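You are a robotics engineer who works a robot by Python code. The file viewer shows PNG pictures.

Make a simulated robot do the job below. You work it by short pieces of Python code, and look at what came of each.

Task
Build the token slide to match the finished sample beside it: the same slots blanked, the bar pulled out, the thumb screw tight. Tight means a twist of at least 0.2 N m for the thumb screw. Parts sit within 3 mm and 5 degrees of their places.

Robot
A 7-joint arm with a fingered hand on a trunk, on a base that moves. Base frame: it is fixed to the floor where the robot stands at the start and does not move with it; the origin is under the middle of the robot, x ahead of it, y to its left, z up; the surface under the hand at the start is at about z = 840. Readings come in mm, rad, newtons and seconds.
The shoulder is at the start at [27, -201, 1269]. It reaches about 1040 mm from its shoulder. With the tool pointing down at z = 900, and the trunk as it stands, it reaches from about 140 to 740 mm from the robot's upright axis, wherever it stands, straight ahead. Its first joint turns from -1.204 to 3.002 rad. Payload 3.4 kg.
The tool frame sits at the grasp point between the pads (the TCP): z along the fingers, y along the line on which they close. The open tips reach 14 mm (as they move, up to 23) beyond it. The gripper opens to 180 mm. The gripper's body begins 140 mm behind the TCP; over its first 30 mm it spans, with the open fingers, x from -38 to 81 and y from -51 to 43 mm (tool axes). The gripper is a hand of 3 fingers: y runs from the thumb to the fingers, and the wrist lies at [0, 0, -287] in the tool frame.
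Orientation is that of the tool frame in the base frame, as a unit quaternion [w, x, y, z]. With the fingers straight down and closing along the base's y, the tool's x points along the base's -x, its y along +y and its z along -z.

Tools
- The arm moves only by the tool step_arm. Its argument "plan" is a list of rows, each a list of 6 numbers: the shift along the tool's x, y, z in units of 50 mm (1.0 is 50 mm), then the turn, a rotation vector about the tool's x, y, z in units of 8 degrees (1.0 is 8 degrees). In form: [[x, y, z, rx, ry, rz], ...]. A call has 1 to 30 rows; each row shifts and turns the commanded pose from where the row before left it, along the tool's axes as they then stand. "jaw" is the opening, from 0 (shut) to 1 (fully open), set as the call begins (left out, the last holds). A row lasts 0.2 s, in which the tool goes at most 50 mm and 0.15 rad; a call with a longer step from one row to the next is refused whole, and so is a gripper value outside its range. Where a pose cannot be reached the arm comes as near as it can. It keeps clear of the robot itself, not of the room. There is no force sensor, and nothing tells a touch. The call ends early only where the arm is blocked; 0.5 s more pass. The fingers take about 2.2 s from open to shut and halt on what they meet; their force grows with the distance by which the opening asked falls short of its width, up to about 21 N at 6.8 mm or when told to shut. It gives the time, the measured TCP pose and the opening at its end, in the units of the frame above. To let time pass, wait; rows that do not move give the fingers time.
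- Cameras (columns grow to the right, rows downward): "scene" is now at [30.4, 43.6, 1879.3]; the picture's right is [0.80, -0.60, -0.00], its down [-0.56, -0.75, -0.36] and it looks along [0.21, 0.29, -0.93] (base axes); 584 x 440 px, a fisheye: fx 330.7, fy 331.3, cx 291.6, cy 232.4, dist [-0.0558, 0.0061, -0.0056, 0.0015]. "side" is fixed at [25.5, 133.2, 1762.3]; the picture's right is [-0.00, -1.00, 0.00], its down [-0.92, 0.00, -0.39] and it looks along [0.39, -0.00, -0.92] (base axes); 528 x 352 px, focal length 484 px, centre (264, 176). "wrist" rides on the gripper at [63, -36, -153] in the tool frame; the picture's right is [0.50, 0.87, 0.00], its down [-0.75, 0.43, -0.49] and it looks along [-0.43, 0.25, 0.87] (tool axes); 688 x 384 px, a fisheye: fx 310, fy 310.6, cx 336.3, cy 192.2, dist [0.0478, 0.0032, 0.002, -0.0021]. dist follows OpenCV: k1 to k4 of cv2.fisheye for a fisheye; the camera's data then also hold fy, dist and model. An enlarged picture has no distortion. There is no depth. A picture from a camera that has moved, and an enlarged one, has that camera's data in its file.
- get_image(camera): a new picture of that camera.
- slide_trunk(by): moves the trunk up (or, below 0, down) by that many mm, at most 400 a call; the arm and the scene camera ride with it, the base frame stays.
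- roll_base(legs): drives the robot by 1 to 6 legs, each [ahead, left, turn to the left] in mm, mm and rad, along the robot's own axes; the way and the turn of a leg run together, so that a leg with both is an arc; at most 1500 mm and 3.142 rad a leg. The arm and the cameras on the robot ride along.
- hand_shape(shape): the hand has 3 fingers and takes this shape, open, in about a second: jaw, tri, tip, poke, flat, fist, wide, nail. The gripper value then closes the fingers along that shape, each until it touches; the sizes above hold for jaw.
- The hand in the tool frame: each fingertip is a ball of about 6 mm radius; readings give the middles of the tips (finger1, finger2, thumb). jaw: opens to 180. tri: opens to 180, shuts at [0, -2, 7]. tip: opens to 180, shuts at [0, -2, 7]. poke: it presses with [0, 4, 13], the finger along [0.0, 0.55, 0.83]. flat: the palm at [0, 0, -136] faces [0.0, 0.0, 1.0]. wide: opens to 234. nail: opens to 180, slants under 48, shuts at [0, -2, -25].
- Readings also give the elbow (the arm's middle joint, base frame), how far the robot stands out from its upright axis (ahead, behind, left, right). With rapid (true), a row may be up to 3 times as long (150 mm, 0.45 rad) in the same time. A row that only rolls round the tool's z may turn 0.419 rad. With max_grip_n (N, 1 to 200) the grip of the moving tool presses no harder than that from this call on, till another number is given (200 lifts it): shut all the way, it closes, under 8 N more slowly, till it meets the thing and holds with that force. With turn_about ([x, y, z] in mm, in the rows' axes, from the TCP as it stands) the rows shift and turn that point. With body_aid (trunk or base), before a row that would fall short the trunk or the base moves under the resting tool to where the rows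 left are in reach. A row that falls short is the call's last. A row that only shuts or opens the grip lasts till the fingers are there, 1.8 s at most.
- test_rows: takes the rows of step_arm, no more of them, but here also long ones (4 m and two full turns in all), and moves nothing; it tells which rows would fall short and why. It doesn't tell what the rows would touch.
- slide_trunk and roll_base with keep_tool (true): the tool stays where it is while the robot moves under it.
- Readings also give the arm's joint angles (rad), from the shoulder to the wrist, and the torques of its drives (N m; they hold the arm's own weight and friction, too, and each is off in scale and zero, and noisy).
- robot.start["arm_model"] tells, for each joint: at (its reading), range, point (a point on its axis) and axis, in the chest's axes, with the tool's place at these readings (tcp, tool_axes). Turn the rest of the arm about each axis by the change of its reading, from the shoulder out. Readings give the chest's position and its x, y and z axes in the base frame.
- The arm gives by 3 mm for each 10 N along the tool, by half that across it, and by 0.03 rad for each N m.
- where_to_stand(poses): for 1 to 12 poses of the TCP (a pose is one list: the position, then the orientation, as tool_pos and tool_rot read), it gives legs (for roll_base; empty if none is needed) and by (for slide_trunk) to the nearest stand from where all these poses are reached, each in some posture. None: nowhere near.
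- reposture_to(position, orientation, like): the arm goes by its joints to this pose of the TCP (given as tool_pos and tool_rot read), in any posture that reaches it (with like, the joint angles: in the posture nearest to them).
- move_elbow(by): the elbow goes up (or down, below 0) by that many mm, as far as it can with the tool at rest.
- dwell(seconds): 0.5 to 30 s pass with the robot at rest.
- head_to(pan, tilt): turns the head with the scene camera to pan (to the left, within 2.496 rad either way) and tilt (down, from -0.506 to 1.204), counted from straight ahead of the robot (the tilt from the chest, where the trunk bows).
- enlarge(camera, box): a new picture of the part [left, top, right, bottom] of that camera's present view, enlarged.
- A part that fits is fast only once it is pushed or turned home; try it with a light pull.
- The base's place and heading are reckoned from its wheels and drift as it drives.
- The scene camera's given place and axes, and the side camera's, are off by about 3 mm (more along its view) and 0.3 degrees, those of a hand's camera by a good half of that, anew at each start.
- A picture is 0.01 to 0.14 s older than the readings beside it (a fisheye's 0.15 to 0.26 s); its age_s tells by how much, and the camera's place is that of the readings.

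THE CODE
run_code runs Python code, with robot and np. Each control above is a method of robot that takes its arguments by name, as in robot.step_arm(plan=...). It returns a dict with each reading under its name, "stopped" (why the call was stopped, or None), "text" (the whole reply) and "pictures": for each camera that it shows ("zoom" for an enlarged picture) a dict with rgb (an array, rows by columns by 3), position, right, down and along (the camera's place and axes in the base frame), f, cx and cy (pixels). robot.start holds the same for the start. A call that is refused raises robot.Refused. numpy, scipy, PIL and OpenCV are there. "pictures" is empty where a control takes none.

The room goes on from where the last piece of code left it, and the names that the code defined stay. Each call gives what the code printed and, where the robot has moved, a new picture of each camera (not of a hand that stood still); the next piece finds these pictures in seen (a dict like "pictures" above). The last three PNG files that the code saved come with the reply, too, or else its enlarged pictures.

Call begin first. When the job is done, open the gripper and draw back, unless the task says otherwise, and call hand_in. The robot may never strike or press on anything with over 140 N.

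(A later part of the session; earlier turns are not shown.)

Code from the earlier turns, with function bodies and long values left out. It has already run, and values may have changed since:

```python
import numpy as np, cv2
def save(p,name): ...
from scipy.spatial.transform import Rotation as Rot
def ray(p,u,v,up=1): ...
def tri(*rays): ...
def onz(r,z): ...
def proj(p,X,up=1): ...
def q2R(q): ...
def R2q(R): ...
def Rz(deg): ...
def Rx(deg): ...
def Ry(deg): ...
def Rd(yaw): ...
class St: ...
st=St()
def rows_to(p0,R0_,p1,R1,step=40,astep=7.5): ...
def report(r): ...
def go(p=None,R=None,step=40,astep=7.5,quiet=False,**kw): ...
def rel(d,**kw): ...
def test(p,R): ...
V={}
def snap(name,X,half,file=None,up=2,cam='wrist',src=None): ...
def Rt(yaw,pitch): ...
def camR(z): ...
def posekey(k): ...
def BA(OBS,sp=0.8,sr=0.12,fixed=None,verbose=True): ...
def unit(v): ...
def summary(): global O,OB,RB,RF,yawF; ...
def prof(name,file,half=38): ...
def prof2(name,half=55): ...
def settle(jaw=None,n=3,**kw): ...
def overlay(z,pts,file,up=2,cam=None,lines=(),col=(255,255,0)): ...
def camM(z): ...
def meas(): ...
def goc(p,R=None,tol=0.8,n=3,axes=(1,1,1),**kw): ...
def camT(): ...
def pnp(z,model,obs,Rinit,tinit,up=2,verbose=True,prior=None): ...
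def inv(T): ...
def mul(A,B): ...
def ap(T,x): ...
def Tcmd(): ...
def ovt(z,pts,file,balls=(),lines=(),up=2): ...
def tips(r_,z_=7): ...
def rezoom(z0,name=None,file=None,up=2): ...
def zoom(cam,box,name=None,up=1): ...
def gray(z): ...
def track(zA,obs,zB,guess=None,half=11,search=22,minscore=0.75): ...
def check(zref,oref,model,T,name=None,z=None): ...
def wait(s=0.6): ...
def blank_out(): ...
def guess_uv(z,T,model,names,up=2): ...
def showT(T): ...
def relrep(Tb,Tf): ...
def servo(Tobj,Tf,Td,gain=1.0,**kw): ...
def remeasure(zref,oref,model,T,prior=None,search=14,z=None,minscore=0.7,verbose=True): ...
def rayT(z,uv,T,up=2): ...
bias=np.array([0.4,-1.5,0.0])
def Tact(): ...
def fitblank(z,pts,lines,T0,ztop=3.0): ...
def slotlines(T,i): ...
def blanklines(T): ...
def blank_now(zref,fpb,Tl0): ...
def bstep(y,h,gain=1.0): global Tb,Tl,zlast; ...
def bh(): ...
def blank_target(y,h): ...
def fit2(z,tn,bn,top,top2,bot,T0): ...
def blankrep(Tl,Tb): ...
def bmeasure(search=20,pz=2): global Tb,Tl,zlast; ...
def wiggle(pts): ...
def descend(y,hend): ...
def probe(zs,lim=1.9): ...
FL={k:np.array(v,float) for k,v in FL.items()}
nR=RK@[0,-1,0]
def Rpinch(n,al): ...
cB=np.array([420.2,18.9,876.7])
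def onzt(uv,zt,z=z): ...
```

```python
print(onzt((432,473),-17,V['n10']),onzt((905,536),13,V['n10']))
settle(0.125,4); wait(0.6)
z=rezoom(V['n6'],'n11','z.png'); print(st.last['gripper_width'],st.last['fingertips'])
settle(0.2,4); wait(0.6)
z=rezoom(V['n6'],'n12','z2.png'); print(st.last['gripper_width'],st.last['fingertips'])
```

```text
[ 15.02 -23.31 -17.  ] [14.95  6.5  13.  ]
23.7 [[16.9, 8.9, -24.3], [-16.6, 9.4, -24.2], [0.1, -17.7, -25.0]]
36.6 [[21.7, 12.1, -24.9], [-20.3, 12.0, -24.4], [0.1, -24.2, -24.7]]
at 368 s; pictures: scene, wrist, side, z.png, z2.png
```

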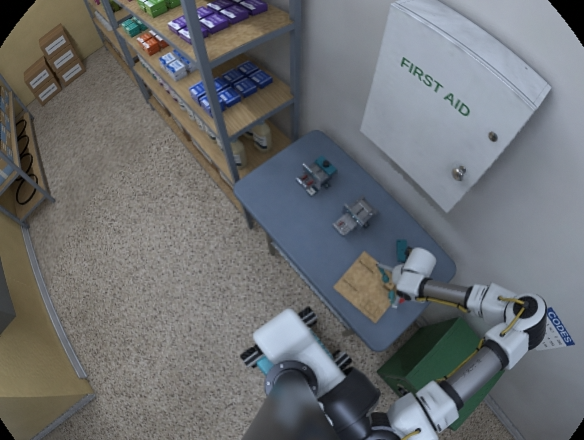

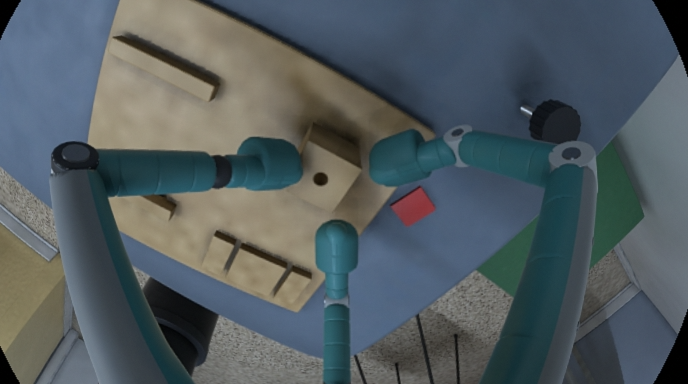

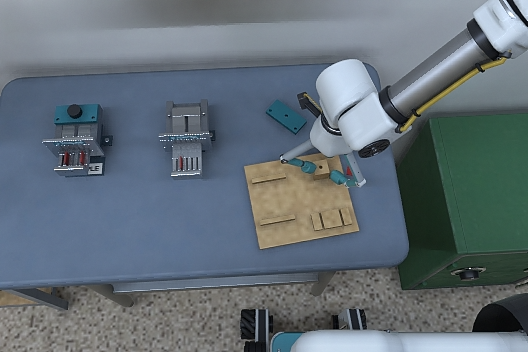

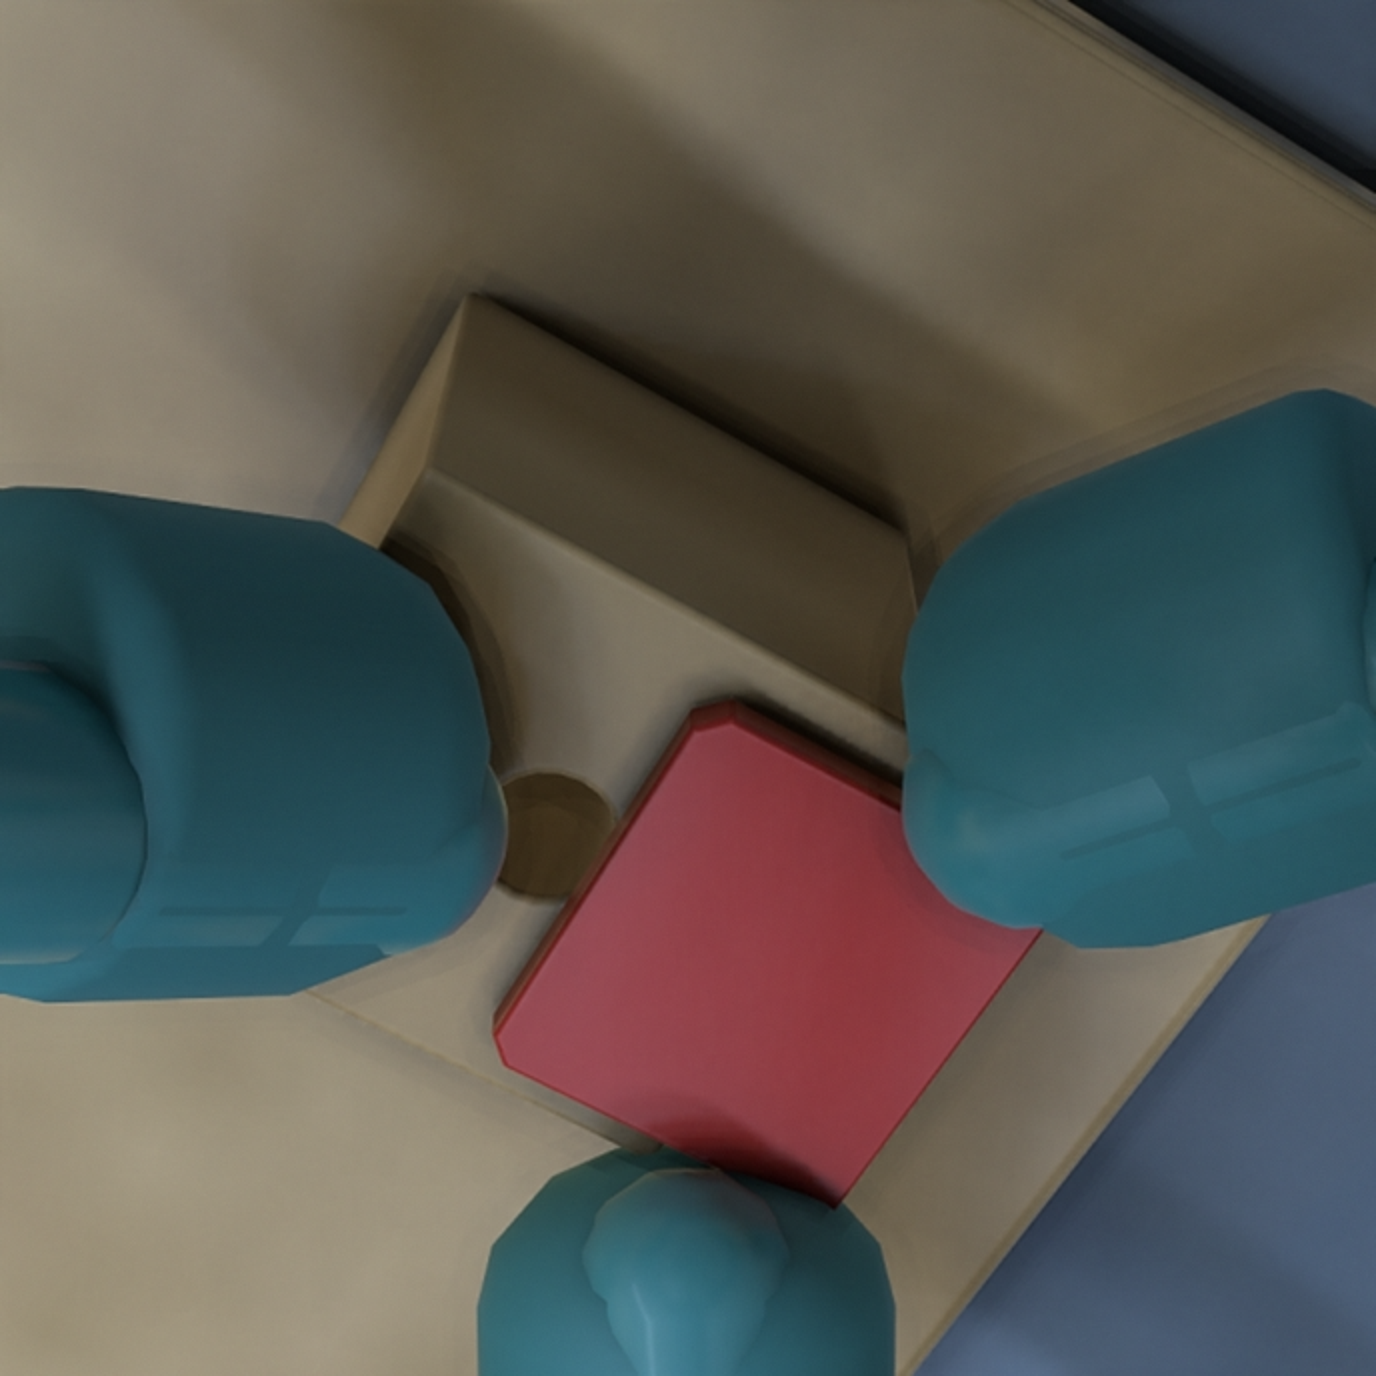

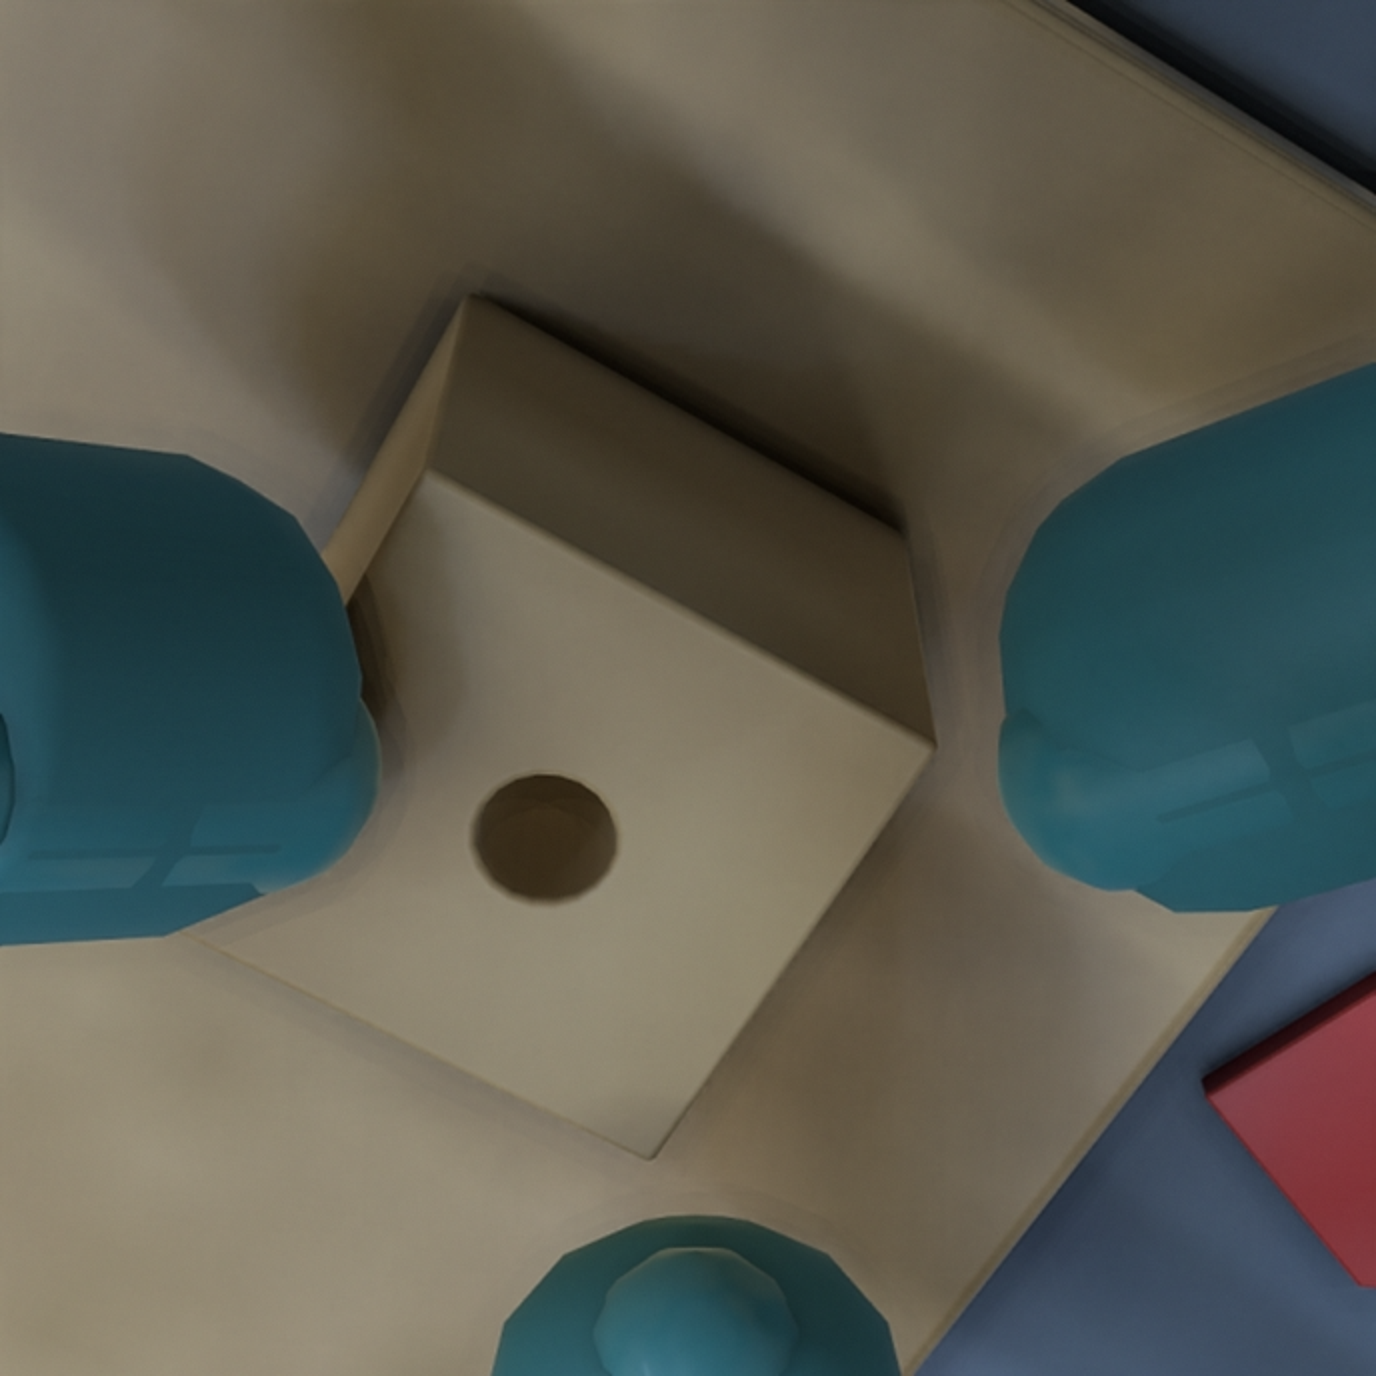

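```python
zA=zoom('wrist',[370,165,455,250],'z.png',2); V['m0']=zA; zA['cmd']=(st.p.copy(),st.R.copy())
go(st.p+[0,0,30],step=15); wait(0.6)
print(st.last['joint angles'])
```

```text
t 369.3 cmd [421.55  11.37 891.1 ] meas-cmd [ 2.55 -0.37 -0.5 ] rot err deg [0.1  0.13 0.14] w 36.6 stop None
[1.911, 0.072, -2.519, 2.075, 1.442, -0.611, -3.009]
at 370 s; pictures: scene, wrist, side, z.png
```

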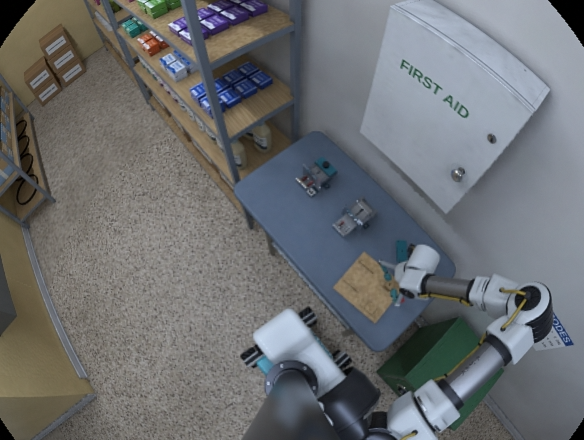

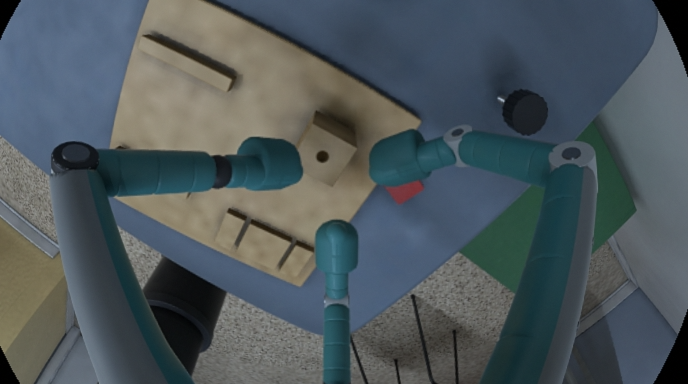

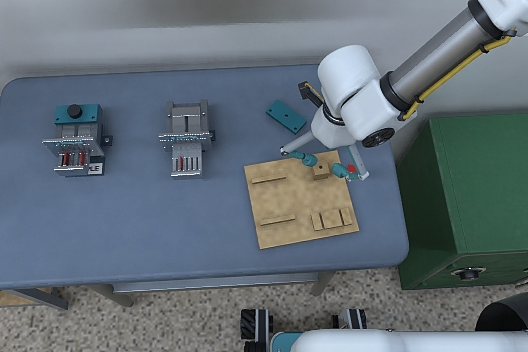

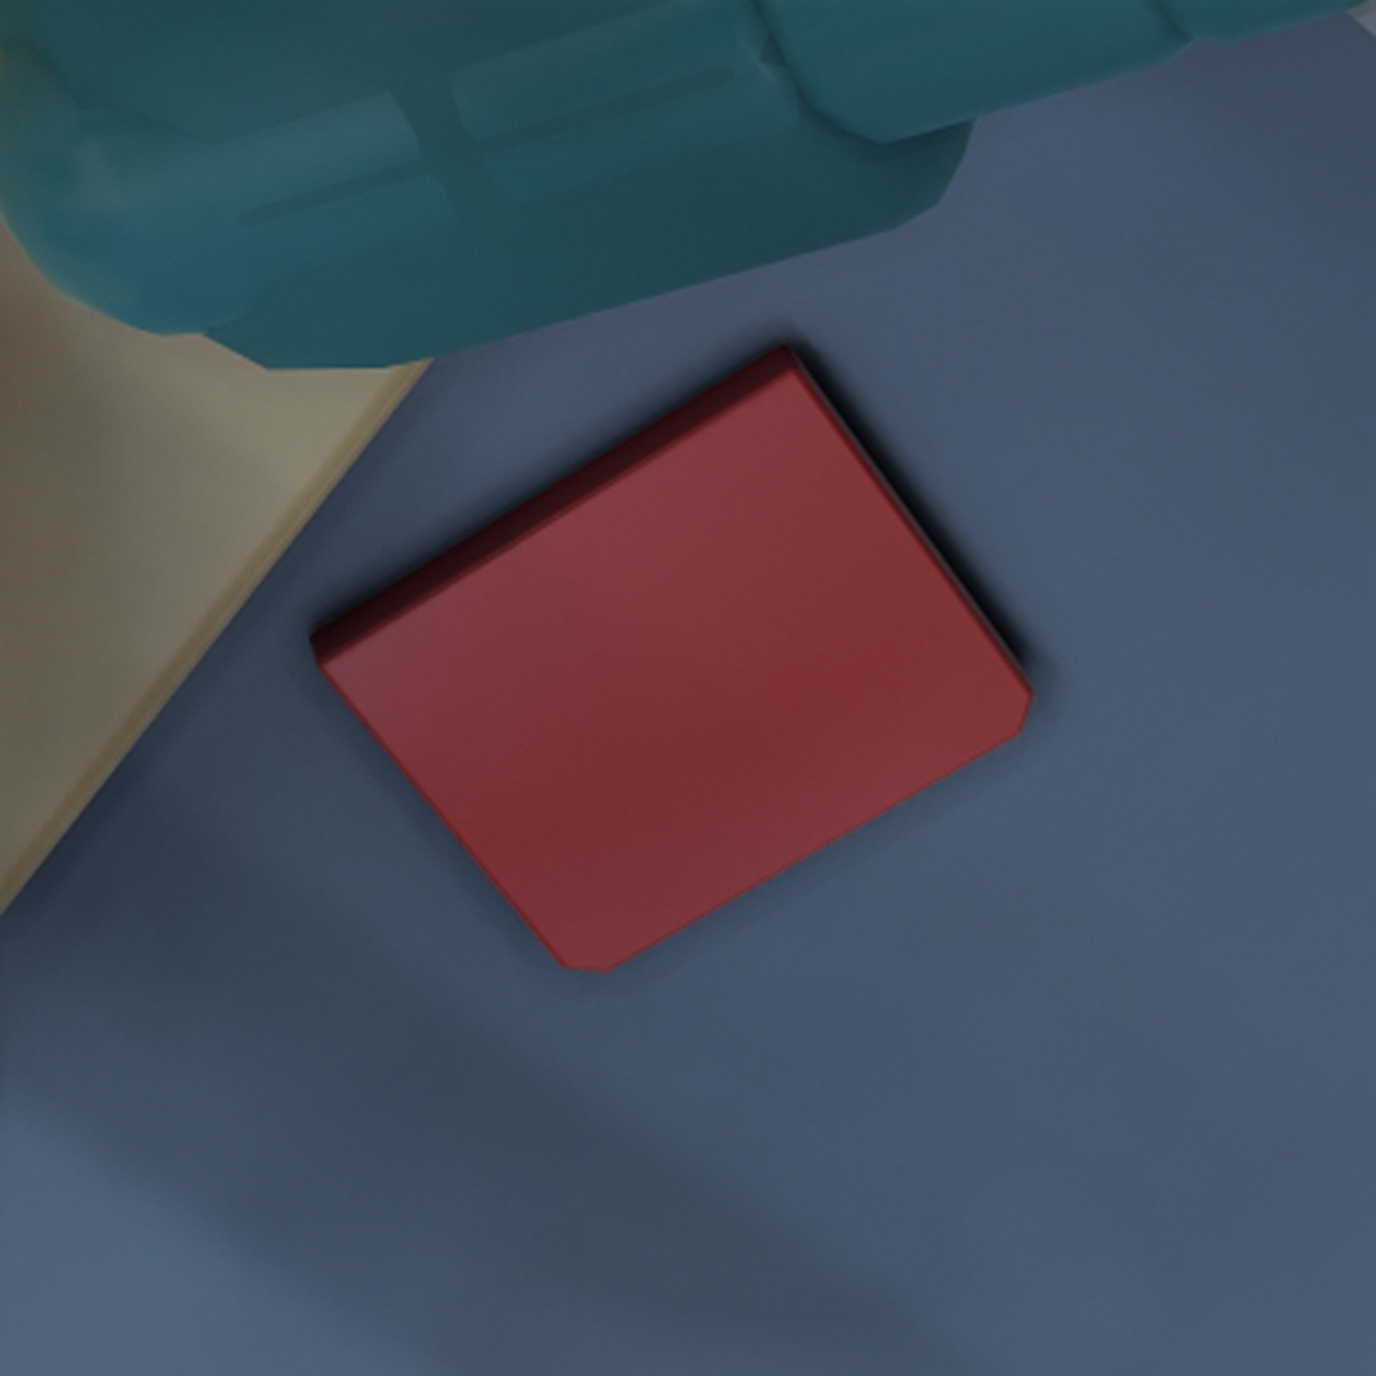

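```python
obs={'a':(797,372),'b':(322,664),'c':(566,966),'d':(606,971),'e':(1020,733),'f':(1032,697)}
Tm=(zA['cmd'][1],zA['cmd'][0]+bias)
for zt in [18,19,20,21]:
    P={k:ap(Tm,onzt(v,zt,zA)) for k,v in obs.items()}
    print(zt,np.linalg.norm(P['a']-P['b']).round(2),np.linalg.norm(P['c']-P['f']).round(2),np.linalg.norm((P['a']+P['b'])/2-(P['d']+P['e'])/2).round(2))
P={k:ap(Tm,onzt(v,19.5,zA)) for k,v in obs.items()}; print(P)
be=[ap(Tm,onzt(v,13,zA)) for v in [(425,362),(0,905)]]; print('board edge',be)
cen=((P['a']+P['b'])/2+(P['d']+P['e'])/2)/2; dirp=unit((P['a']+P['b'])/2-(P['d']+P['e'])/2)
print(cen,dirp,np.degrees(np.arctan2(dirp[1],dirp[0])))
print('dist to board edge',[(k,((v-be[0])@nR).round(1)) for k,v in P.items()], 'block face to board edge',(be[0]-cB)@nR-15)
blk={k:ap(Tm,onzt(v,-17,V['n12'])) for k,v in dict(pp=(428,467),pm=(937,746),mm=(652,1160),h=(545,839)).items()}; print(blk)
```

```text
18 23.6 23.61 21.73
19 23.74 23.74 21.86
20 23.87 23.88 21.98
21 24.01 24.02 22.11
{'a': array([443.07, -45.06, 841.6 ]), 'b': array([419.73, -40.38, 841.6 ]), 'c': array([415.68, -60.5 , 841.6 ]), 'd': array([416.68, -62.09, 841.6 ]), 'e': array([437.44, -66.33, 841.6 ]), 'f': array([439.01, -65.26, 841.6 ])}
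board edge [array([434.78, -29.38, 848.1 ]), array([404.11, -35.  , 848.1 ])]
[429.23 -53.47 841.6 ] [0.2  0.98 0.  ] 78.57645570895443
dist to board edge [('a', np.float64(17.0)), ('b', np.float64(7.9)), ('c', np.float64(26.9)), ('d', np.float64(28.7)), ('e', np.float64(36.8)), ('f', np.float64(36.0))] block face to board edge 35.169911445326456
{'pp': array([432.36,  35.96, 878.1 ]), 'pm': array([437.74,   6.63, 878.1 ]), 'mm': array([408.63,   1.13, 878.1 ]), 'h': array([420.29,  18.53, 878.1 ])}
at 370 s; pictures: none, as the robot has not moved
```

```python
W=seen['wrist']
Rc,tc=camT(); zz=dict(W); zz.update(right=Rc[:,0],down=Rc[:,1],along=Rc[:,2],position=tc)
for nm,uv,xx in [('knuckle',(76,153),9),('j2',(222,172),0),('thimble',(270,164),0)]:
    o,d=ray(zz,*uv); print(nm,o+d*(xx-o[0])/d[0])
go([405,0,950],step=25)
go(None,Rd(95)); print(st.last['joint angles'],st.last['elbow'])
go(None,Rd(-4)); print(st.last['joint angles'],st.last['elbow'])
cenB=cen.copy(); dirB=dirp.copy()
pg=cenB-dirB*7-bias; 
go([pg[0],pg[1],885],step=25); wait(0.6); print(st.last['joint angles'],st.last['elbow'])
z=zoom('wrist',[266,95,406,235],'z.png',2); V['m1']=z; z['cmd']=(st.p.copy(),st.R.copy())
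```

```text
knuckle [  9.   -86.59 -90.83]
j2 [  0.   -50.44 -50.98]
thimble [  0.   -34.74 -26.79]
t 371.2 cmd [405.   0. 950.] meas-cmd [  4.7  -1.  -11.7] rot err deg [-0.1  -0.13  0.14] w 36.6 stop None
t 374.4 cmd [405.   0. 950.] meas-cmd [  2.2   0.1 -11.9] rot err deg [0.   0.   0.27] w 36.6 stop None
[1.77, 0.351, -2.211, 2.192, 1.377, -1.002, -1.396] [389.4, -312.5, 1426.2]
t 377.8 cmd [405.   0. 950.] meas-cmd [  3.1  -0.5 -11. ] rot err deg [-0.12 -0.11  0.1 ] w 36.6 stop None
[1.676, 0.41, -2.096, 2.196, 1.349, -1.131, 0.311] [384.2, -330.1, 1385.1]
t 379.0 cmd [427.44 -58.83 885.  ] meas-cmd [  2.16  -0.77 -13.  ] rot err deg [0.   0.11 0.22] w 36.6 stop None
[1.58, 0.513, -2.194, 2.119, 1.215, -1.054, 0.197] [367.5, -366.8, 1349.5]
at 380 s; pictures: scene, wrist, side, z.png
```

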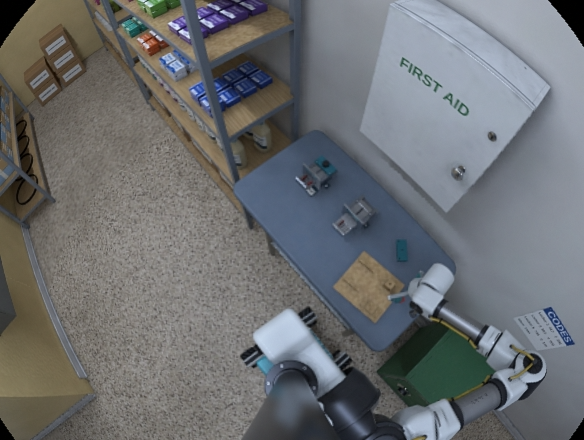

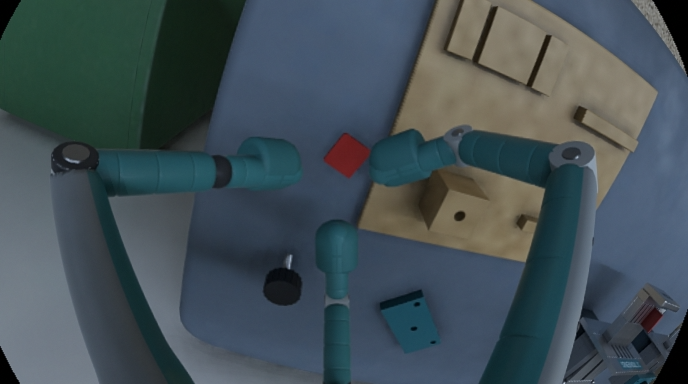

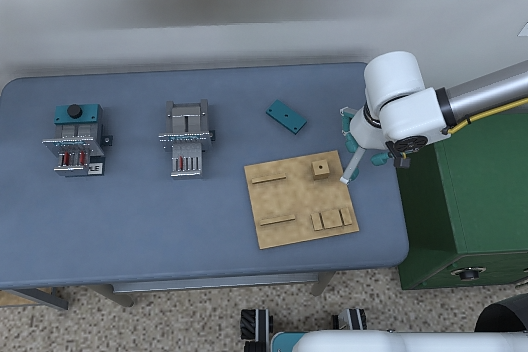

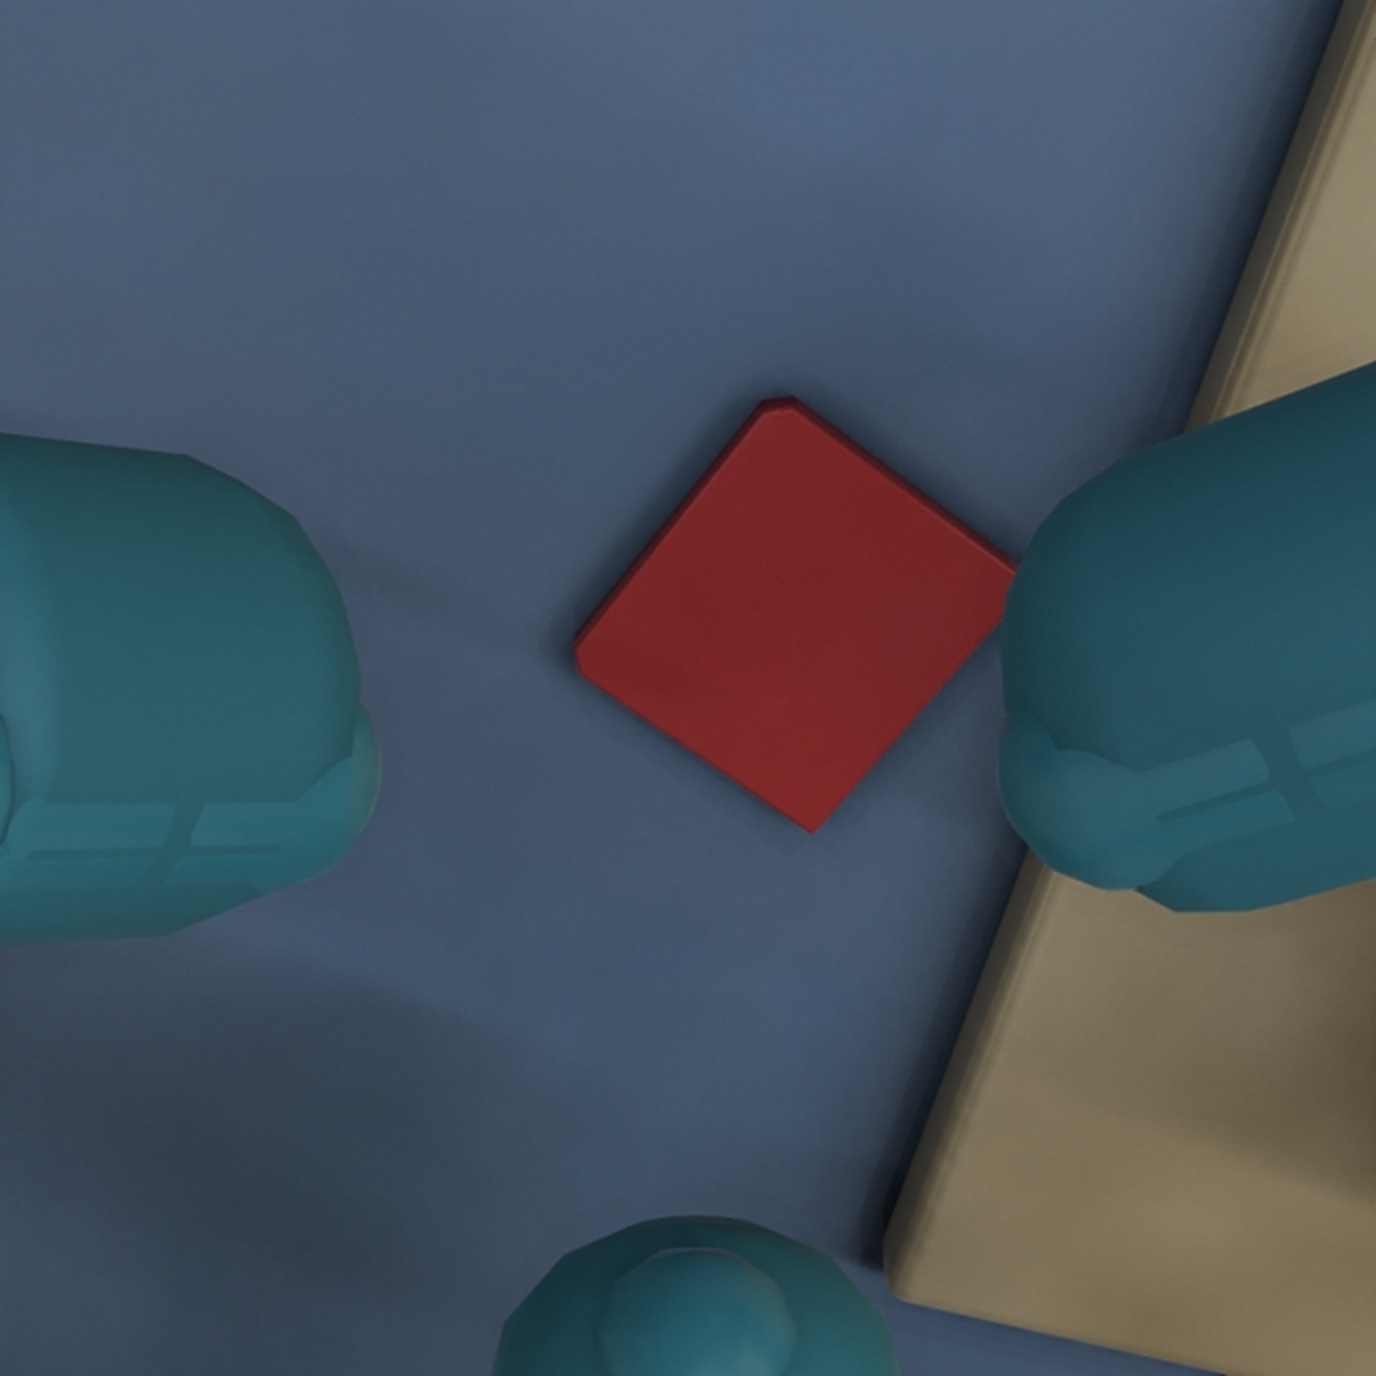

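```python
st.p=st.p+np.array([2.1,1.1,-11.5]); V['m1']['cmd']=(st.p.copy(),st.R.copy())
_go_old=go
def go(p=None,R=None,step=40,astep=7.5,quiet=False,tol=5,**kw):
    r=_go_old(p,R,step,astep,quiet,**kw)
    e=np.array(r['tool_pos'])-st.p-bias; ea=np.degrees(np.linalg.norm(Rot.from_matrix(q2R(r['tool_rot'])@st.R.T).as_rotvec()))
    if np.linalg.norm(e)>tol or ea>max(2.0,tol/2.5):
        print('OFF',e,ea,r['text'][:400]); raise RuntimeError('off')
    return r
z=V['m1']
obs={'b':(813,832),'c':(581,673),'d':(577,651),'e':(765,415),'f':(793,412)}
T=pnp(z,FL,obs,np.diag([1,1,1.]),np.array([0,5,31.]),prior=[10,10,3,1,1,20]); print(T)
for zt in [30,31,32]:
    P={k:onzt(v,zt,z) for k,v in obs.items()}; print(zt,np.linalg.norm(P['c']-P['f']),np.linalg.norm(P['b']-P['f']),(P['b']+P['f'])/2)
print('board edge',[onzt(v,25.5,z) for v in [(1045,870),(903,1298),(1222,420)]])
print(st.p,meas())
```

```text
pnp rms 1.66 worst c 3.5 delta [0.88 3.07 0.92 0.28 0.61 6.95]
(array([[ 0.99, -0.12,  0.01],
       [ 0.12,  0.99, -0.  ],
       [-0.01,  0.01,  1.  ]]), array([ 0.14,  8.32, 31.93]))
30 23.401409977732566 30.87893959939533 [ 0.7   8.56 30.  ]
31 23.528668189881206 31.04686104729971 [ 0.36  8.81 31.  ]
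32 23.65592640202984 31.214782495204098 [ 0.01  9.06 32.  ]
board edge [array([-4.79, 31.26, 25.5 ]), array([-40.7 ,  42.07,  25.5 ]), array([28.05, 23.17, 25.5 ])]
[429.54 -57.73 873.5 ] (array([429.3, -59.3, 872. ]), array([[-1.  ,  0.07, -0.  ],
       [ 0.07,  1.  , -0.  ],
       [-0.  , -0.  , -1.  ]]))
at 380 s; pictures: none, as the robot has not moved
```

```python
go(st.p+st.R@np.array([0.2,1.5,0])+[0,0,-43.5],step=15); 
go([st.p[0],st.p[1],823.0],step=2.5); wait(0.6)
z=rezoom(V['m1'],'m2','z.png'); print(st.last['fingertips'],st.last['joint torques'])
```

```text
t 380.6 cmd [429.45 -56.22 830.  ] meas-cmd [-0.35 -0.28 -1.3 ] rot err deg [-0.11  0.    0.22] w 36.6 stop None
t 381.5 cmd [429.45 -56.22 823.  ] meas-cmd [ 0.25 -3.58  1.8 ] rot err deg [0.   0.   0.33] w 36.8 stop None
[[21.7, 12.1, -24.9], [-20.3, 12.0, -24.4], [0.1, -24.2, -24.7]] [21.53, 1.56, 6.5, 1.26, -0.76, 0.07, 0.1]
at 382 s; pictures: scene, wrist, side, z.png
```

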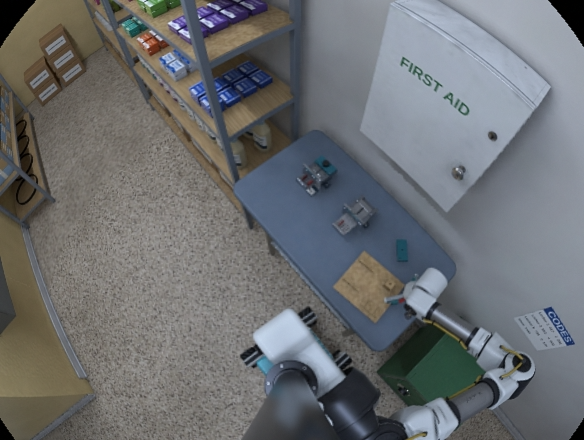

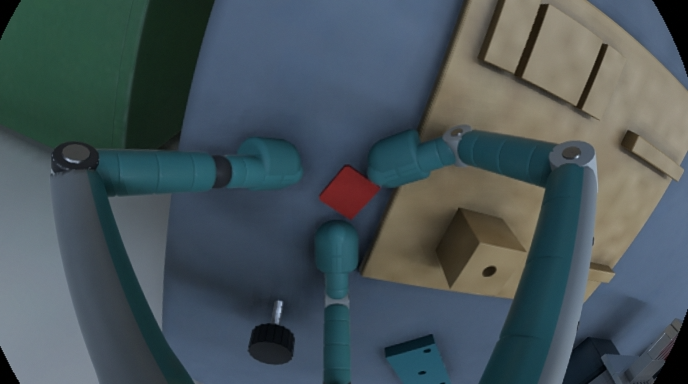

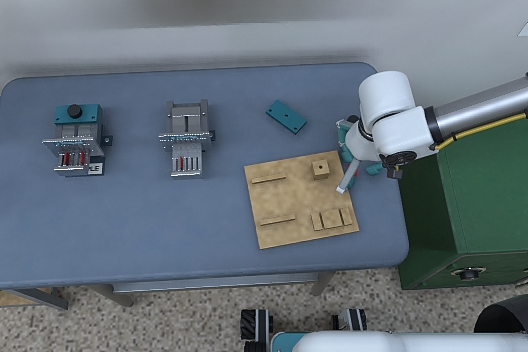

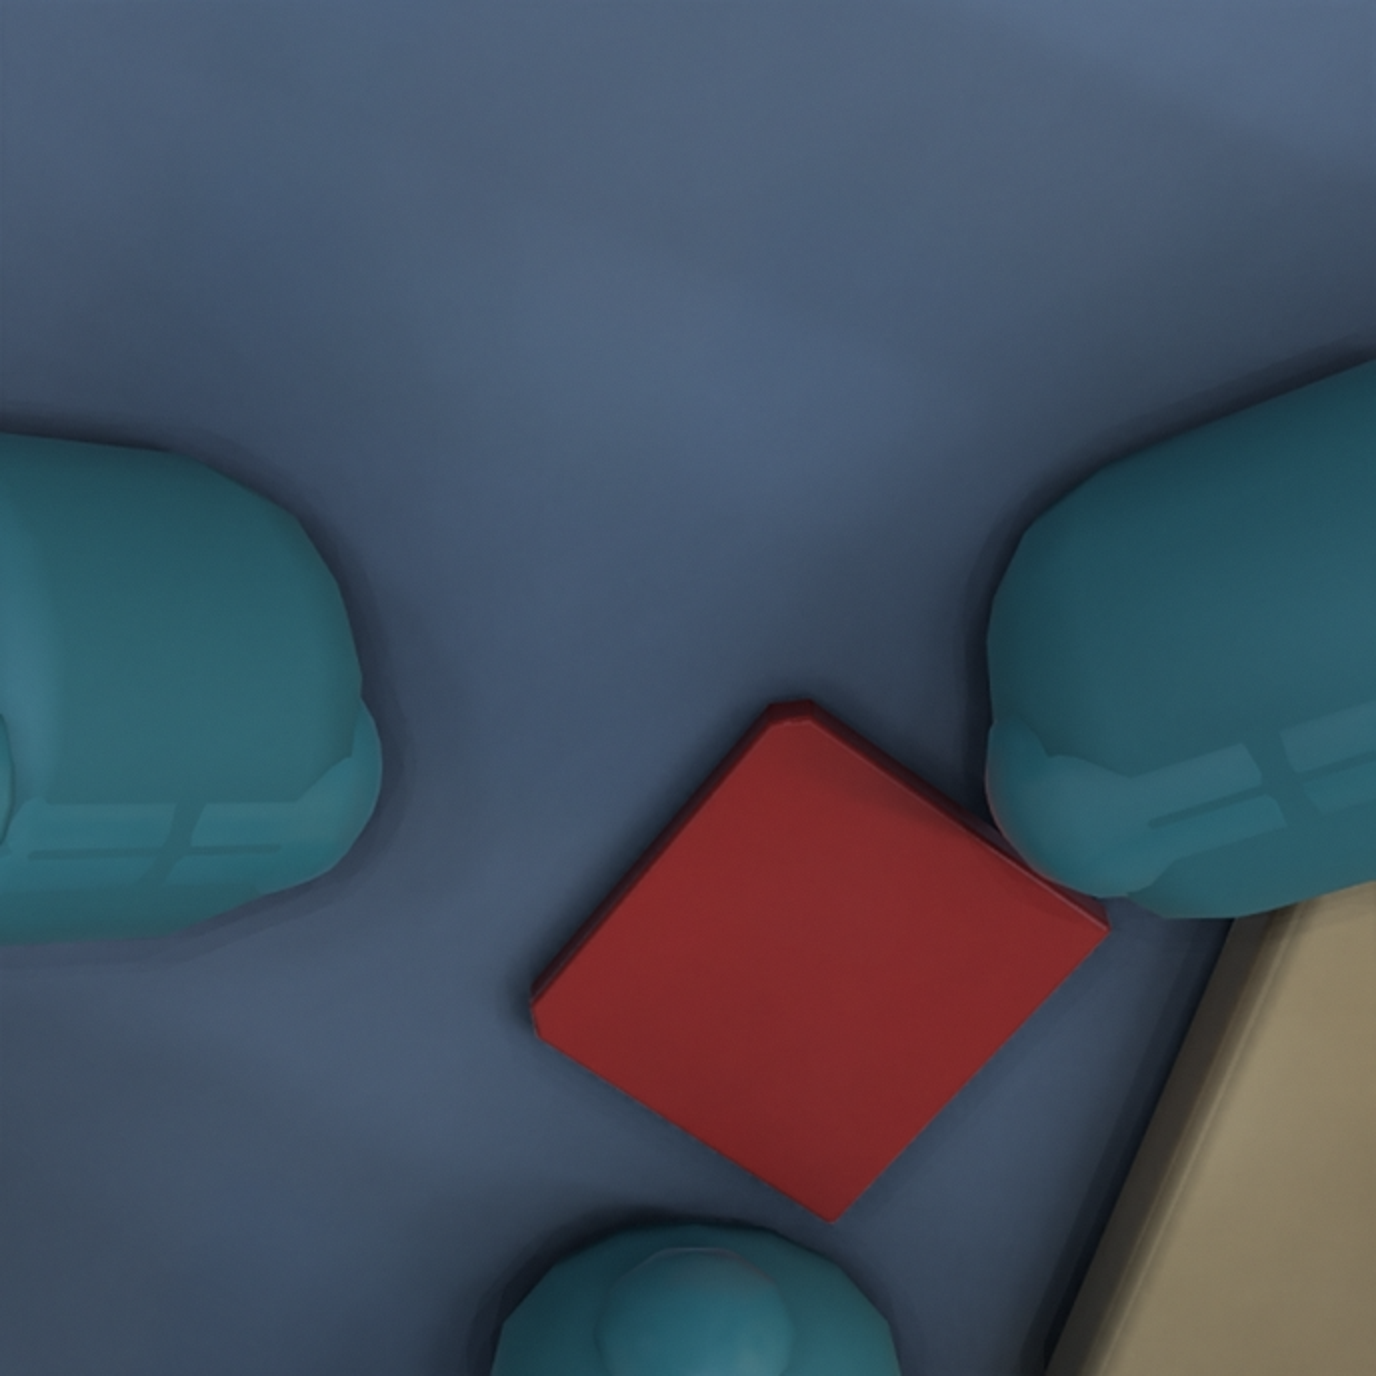

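```python
settle(0,1,max_grip_n=5); wait(1.5)
z=rezoom(V['m1'],'m3','z.png'); print(st.last['gripper_width'],st.last['fingertips'],meas()[0])
```

```text
12.5 [[16.8, 9.1, -24.8], [-16.6, 9.4, -24.7], [-0.1, -5.8, -26.0]] [429.3 -58.  823.9]
at 386 s; pictures: scene, wrist, side, z.png
```

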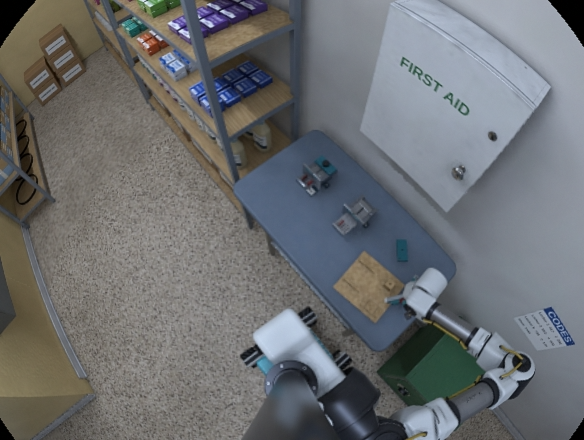

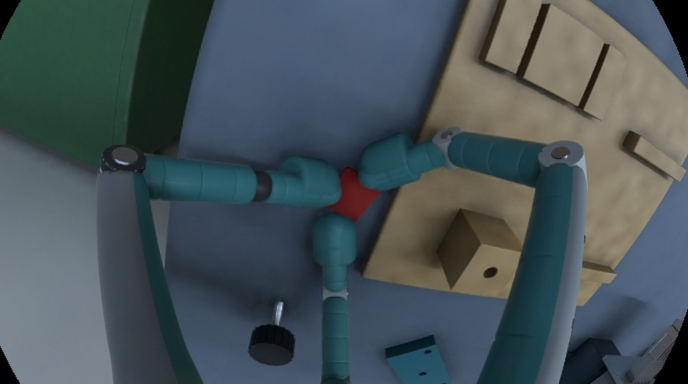

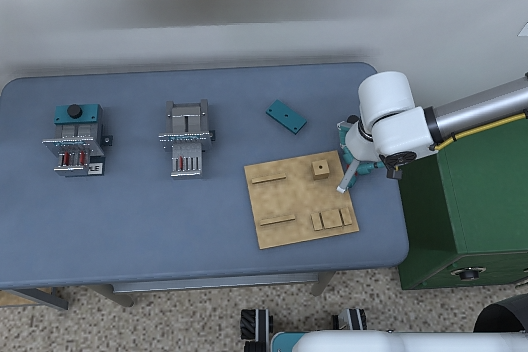

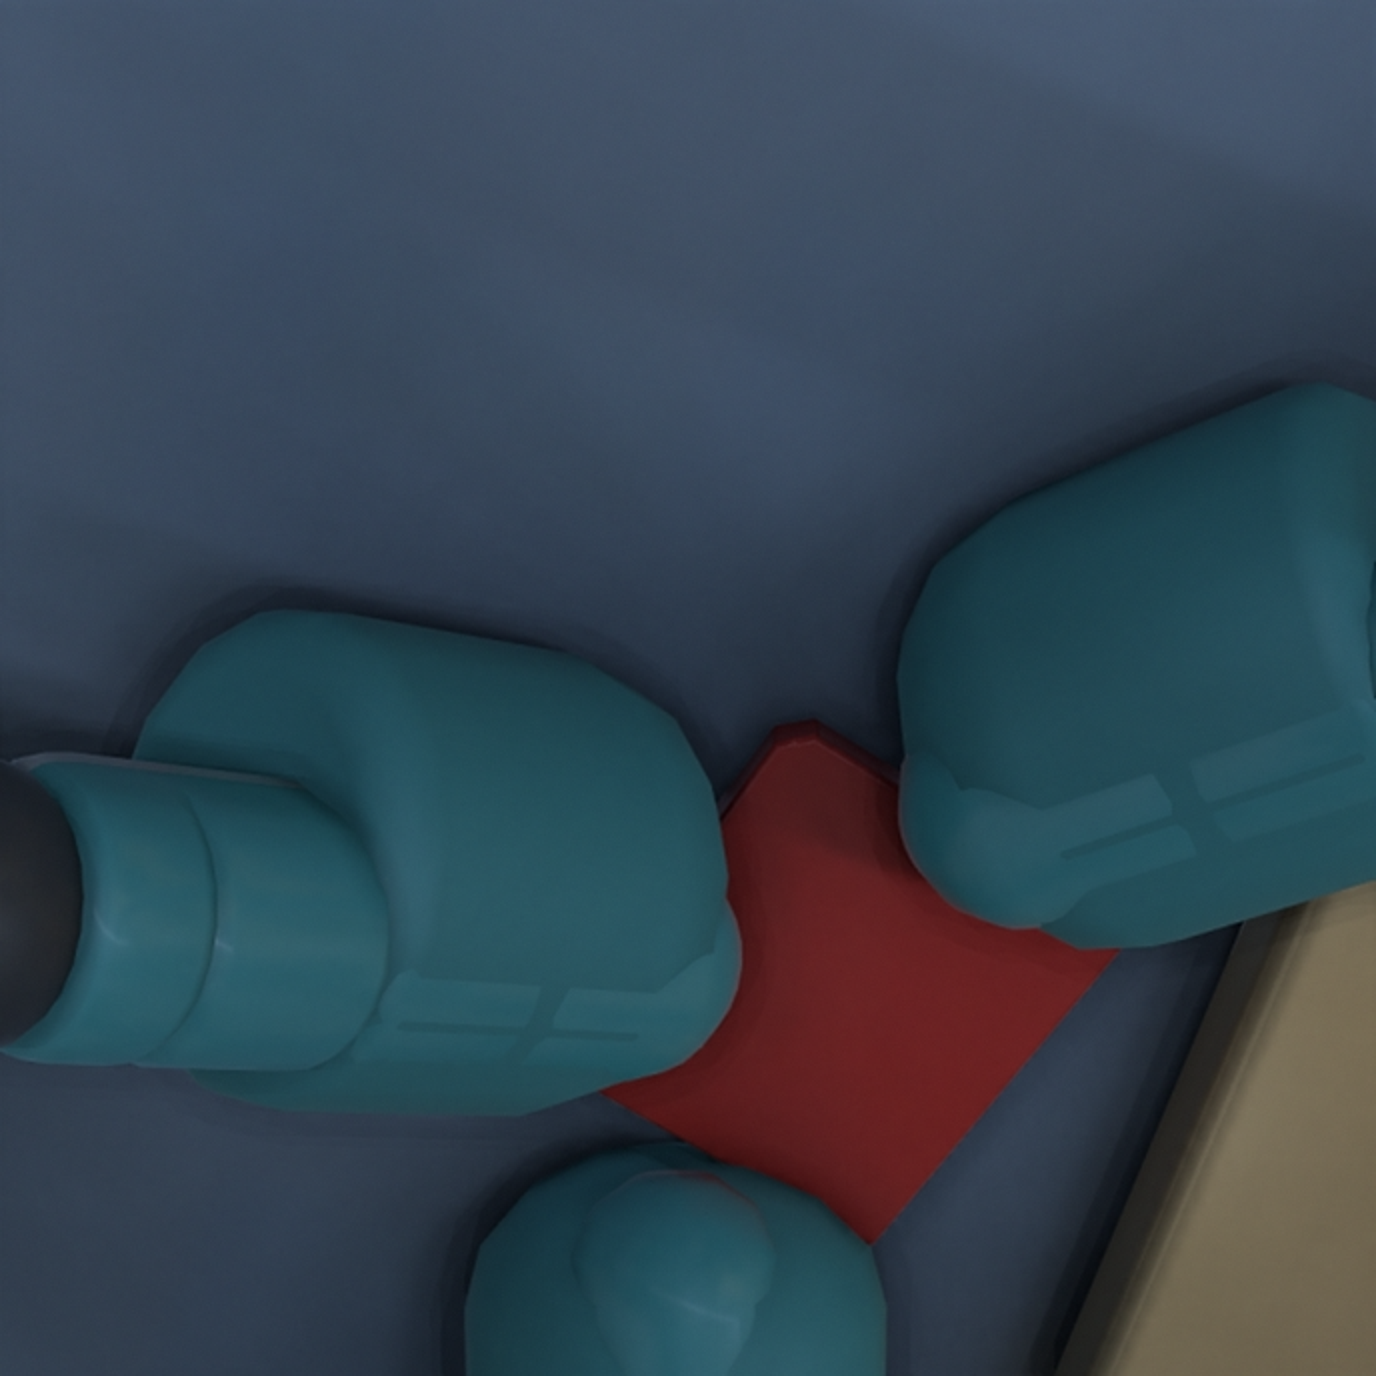

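```python
go(st.p+[0,0,6],step=3); wait(0.8)
z=rezoom(V['m1'],'m4','z.png'); print(st.last['gripper_width'],st.last['fingertips'],meas()[0])
```

```text
t 386.5 cmd [429.45 -56.22 829.  ] meas-cmd [ 1.45 -2.58  0.5 ] rot err deg [0.   0.   0.22] w 12.5 stop None
12.9 [[16.8, 9.1, -24.8], [-16.6, 9.4, -24.7], [-0.7, -5.5, -26.0]] [430.9 -58.9 829.6]
at 387 s; pictures: scene, wrist, side, z.png
```

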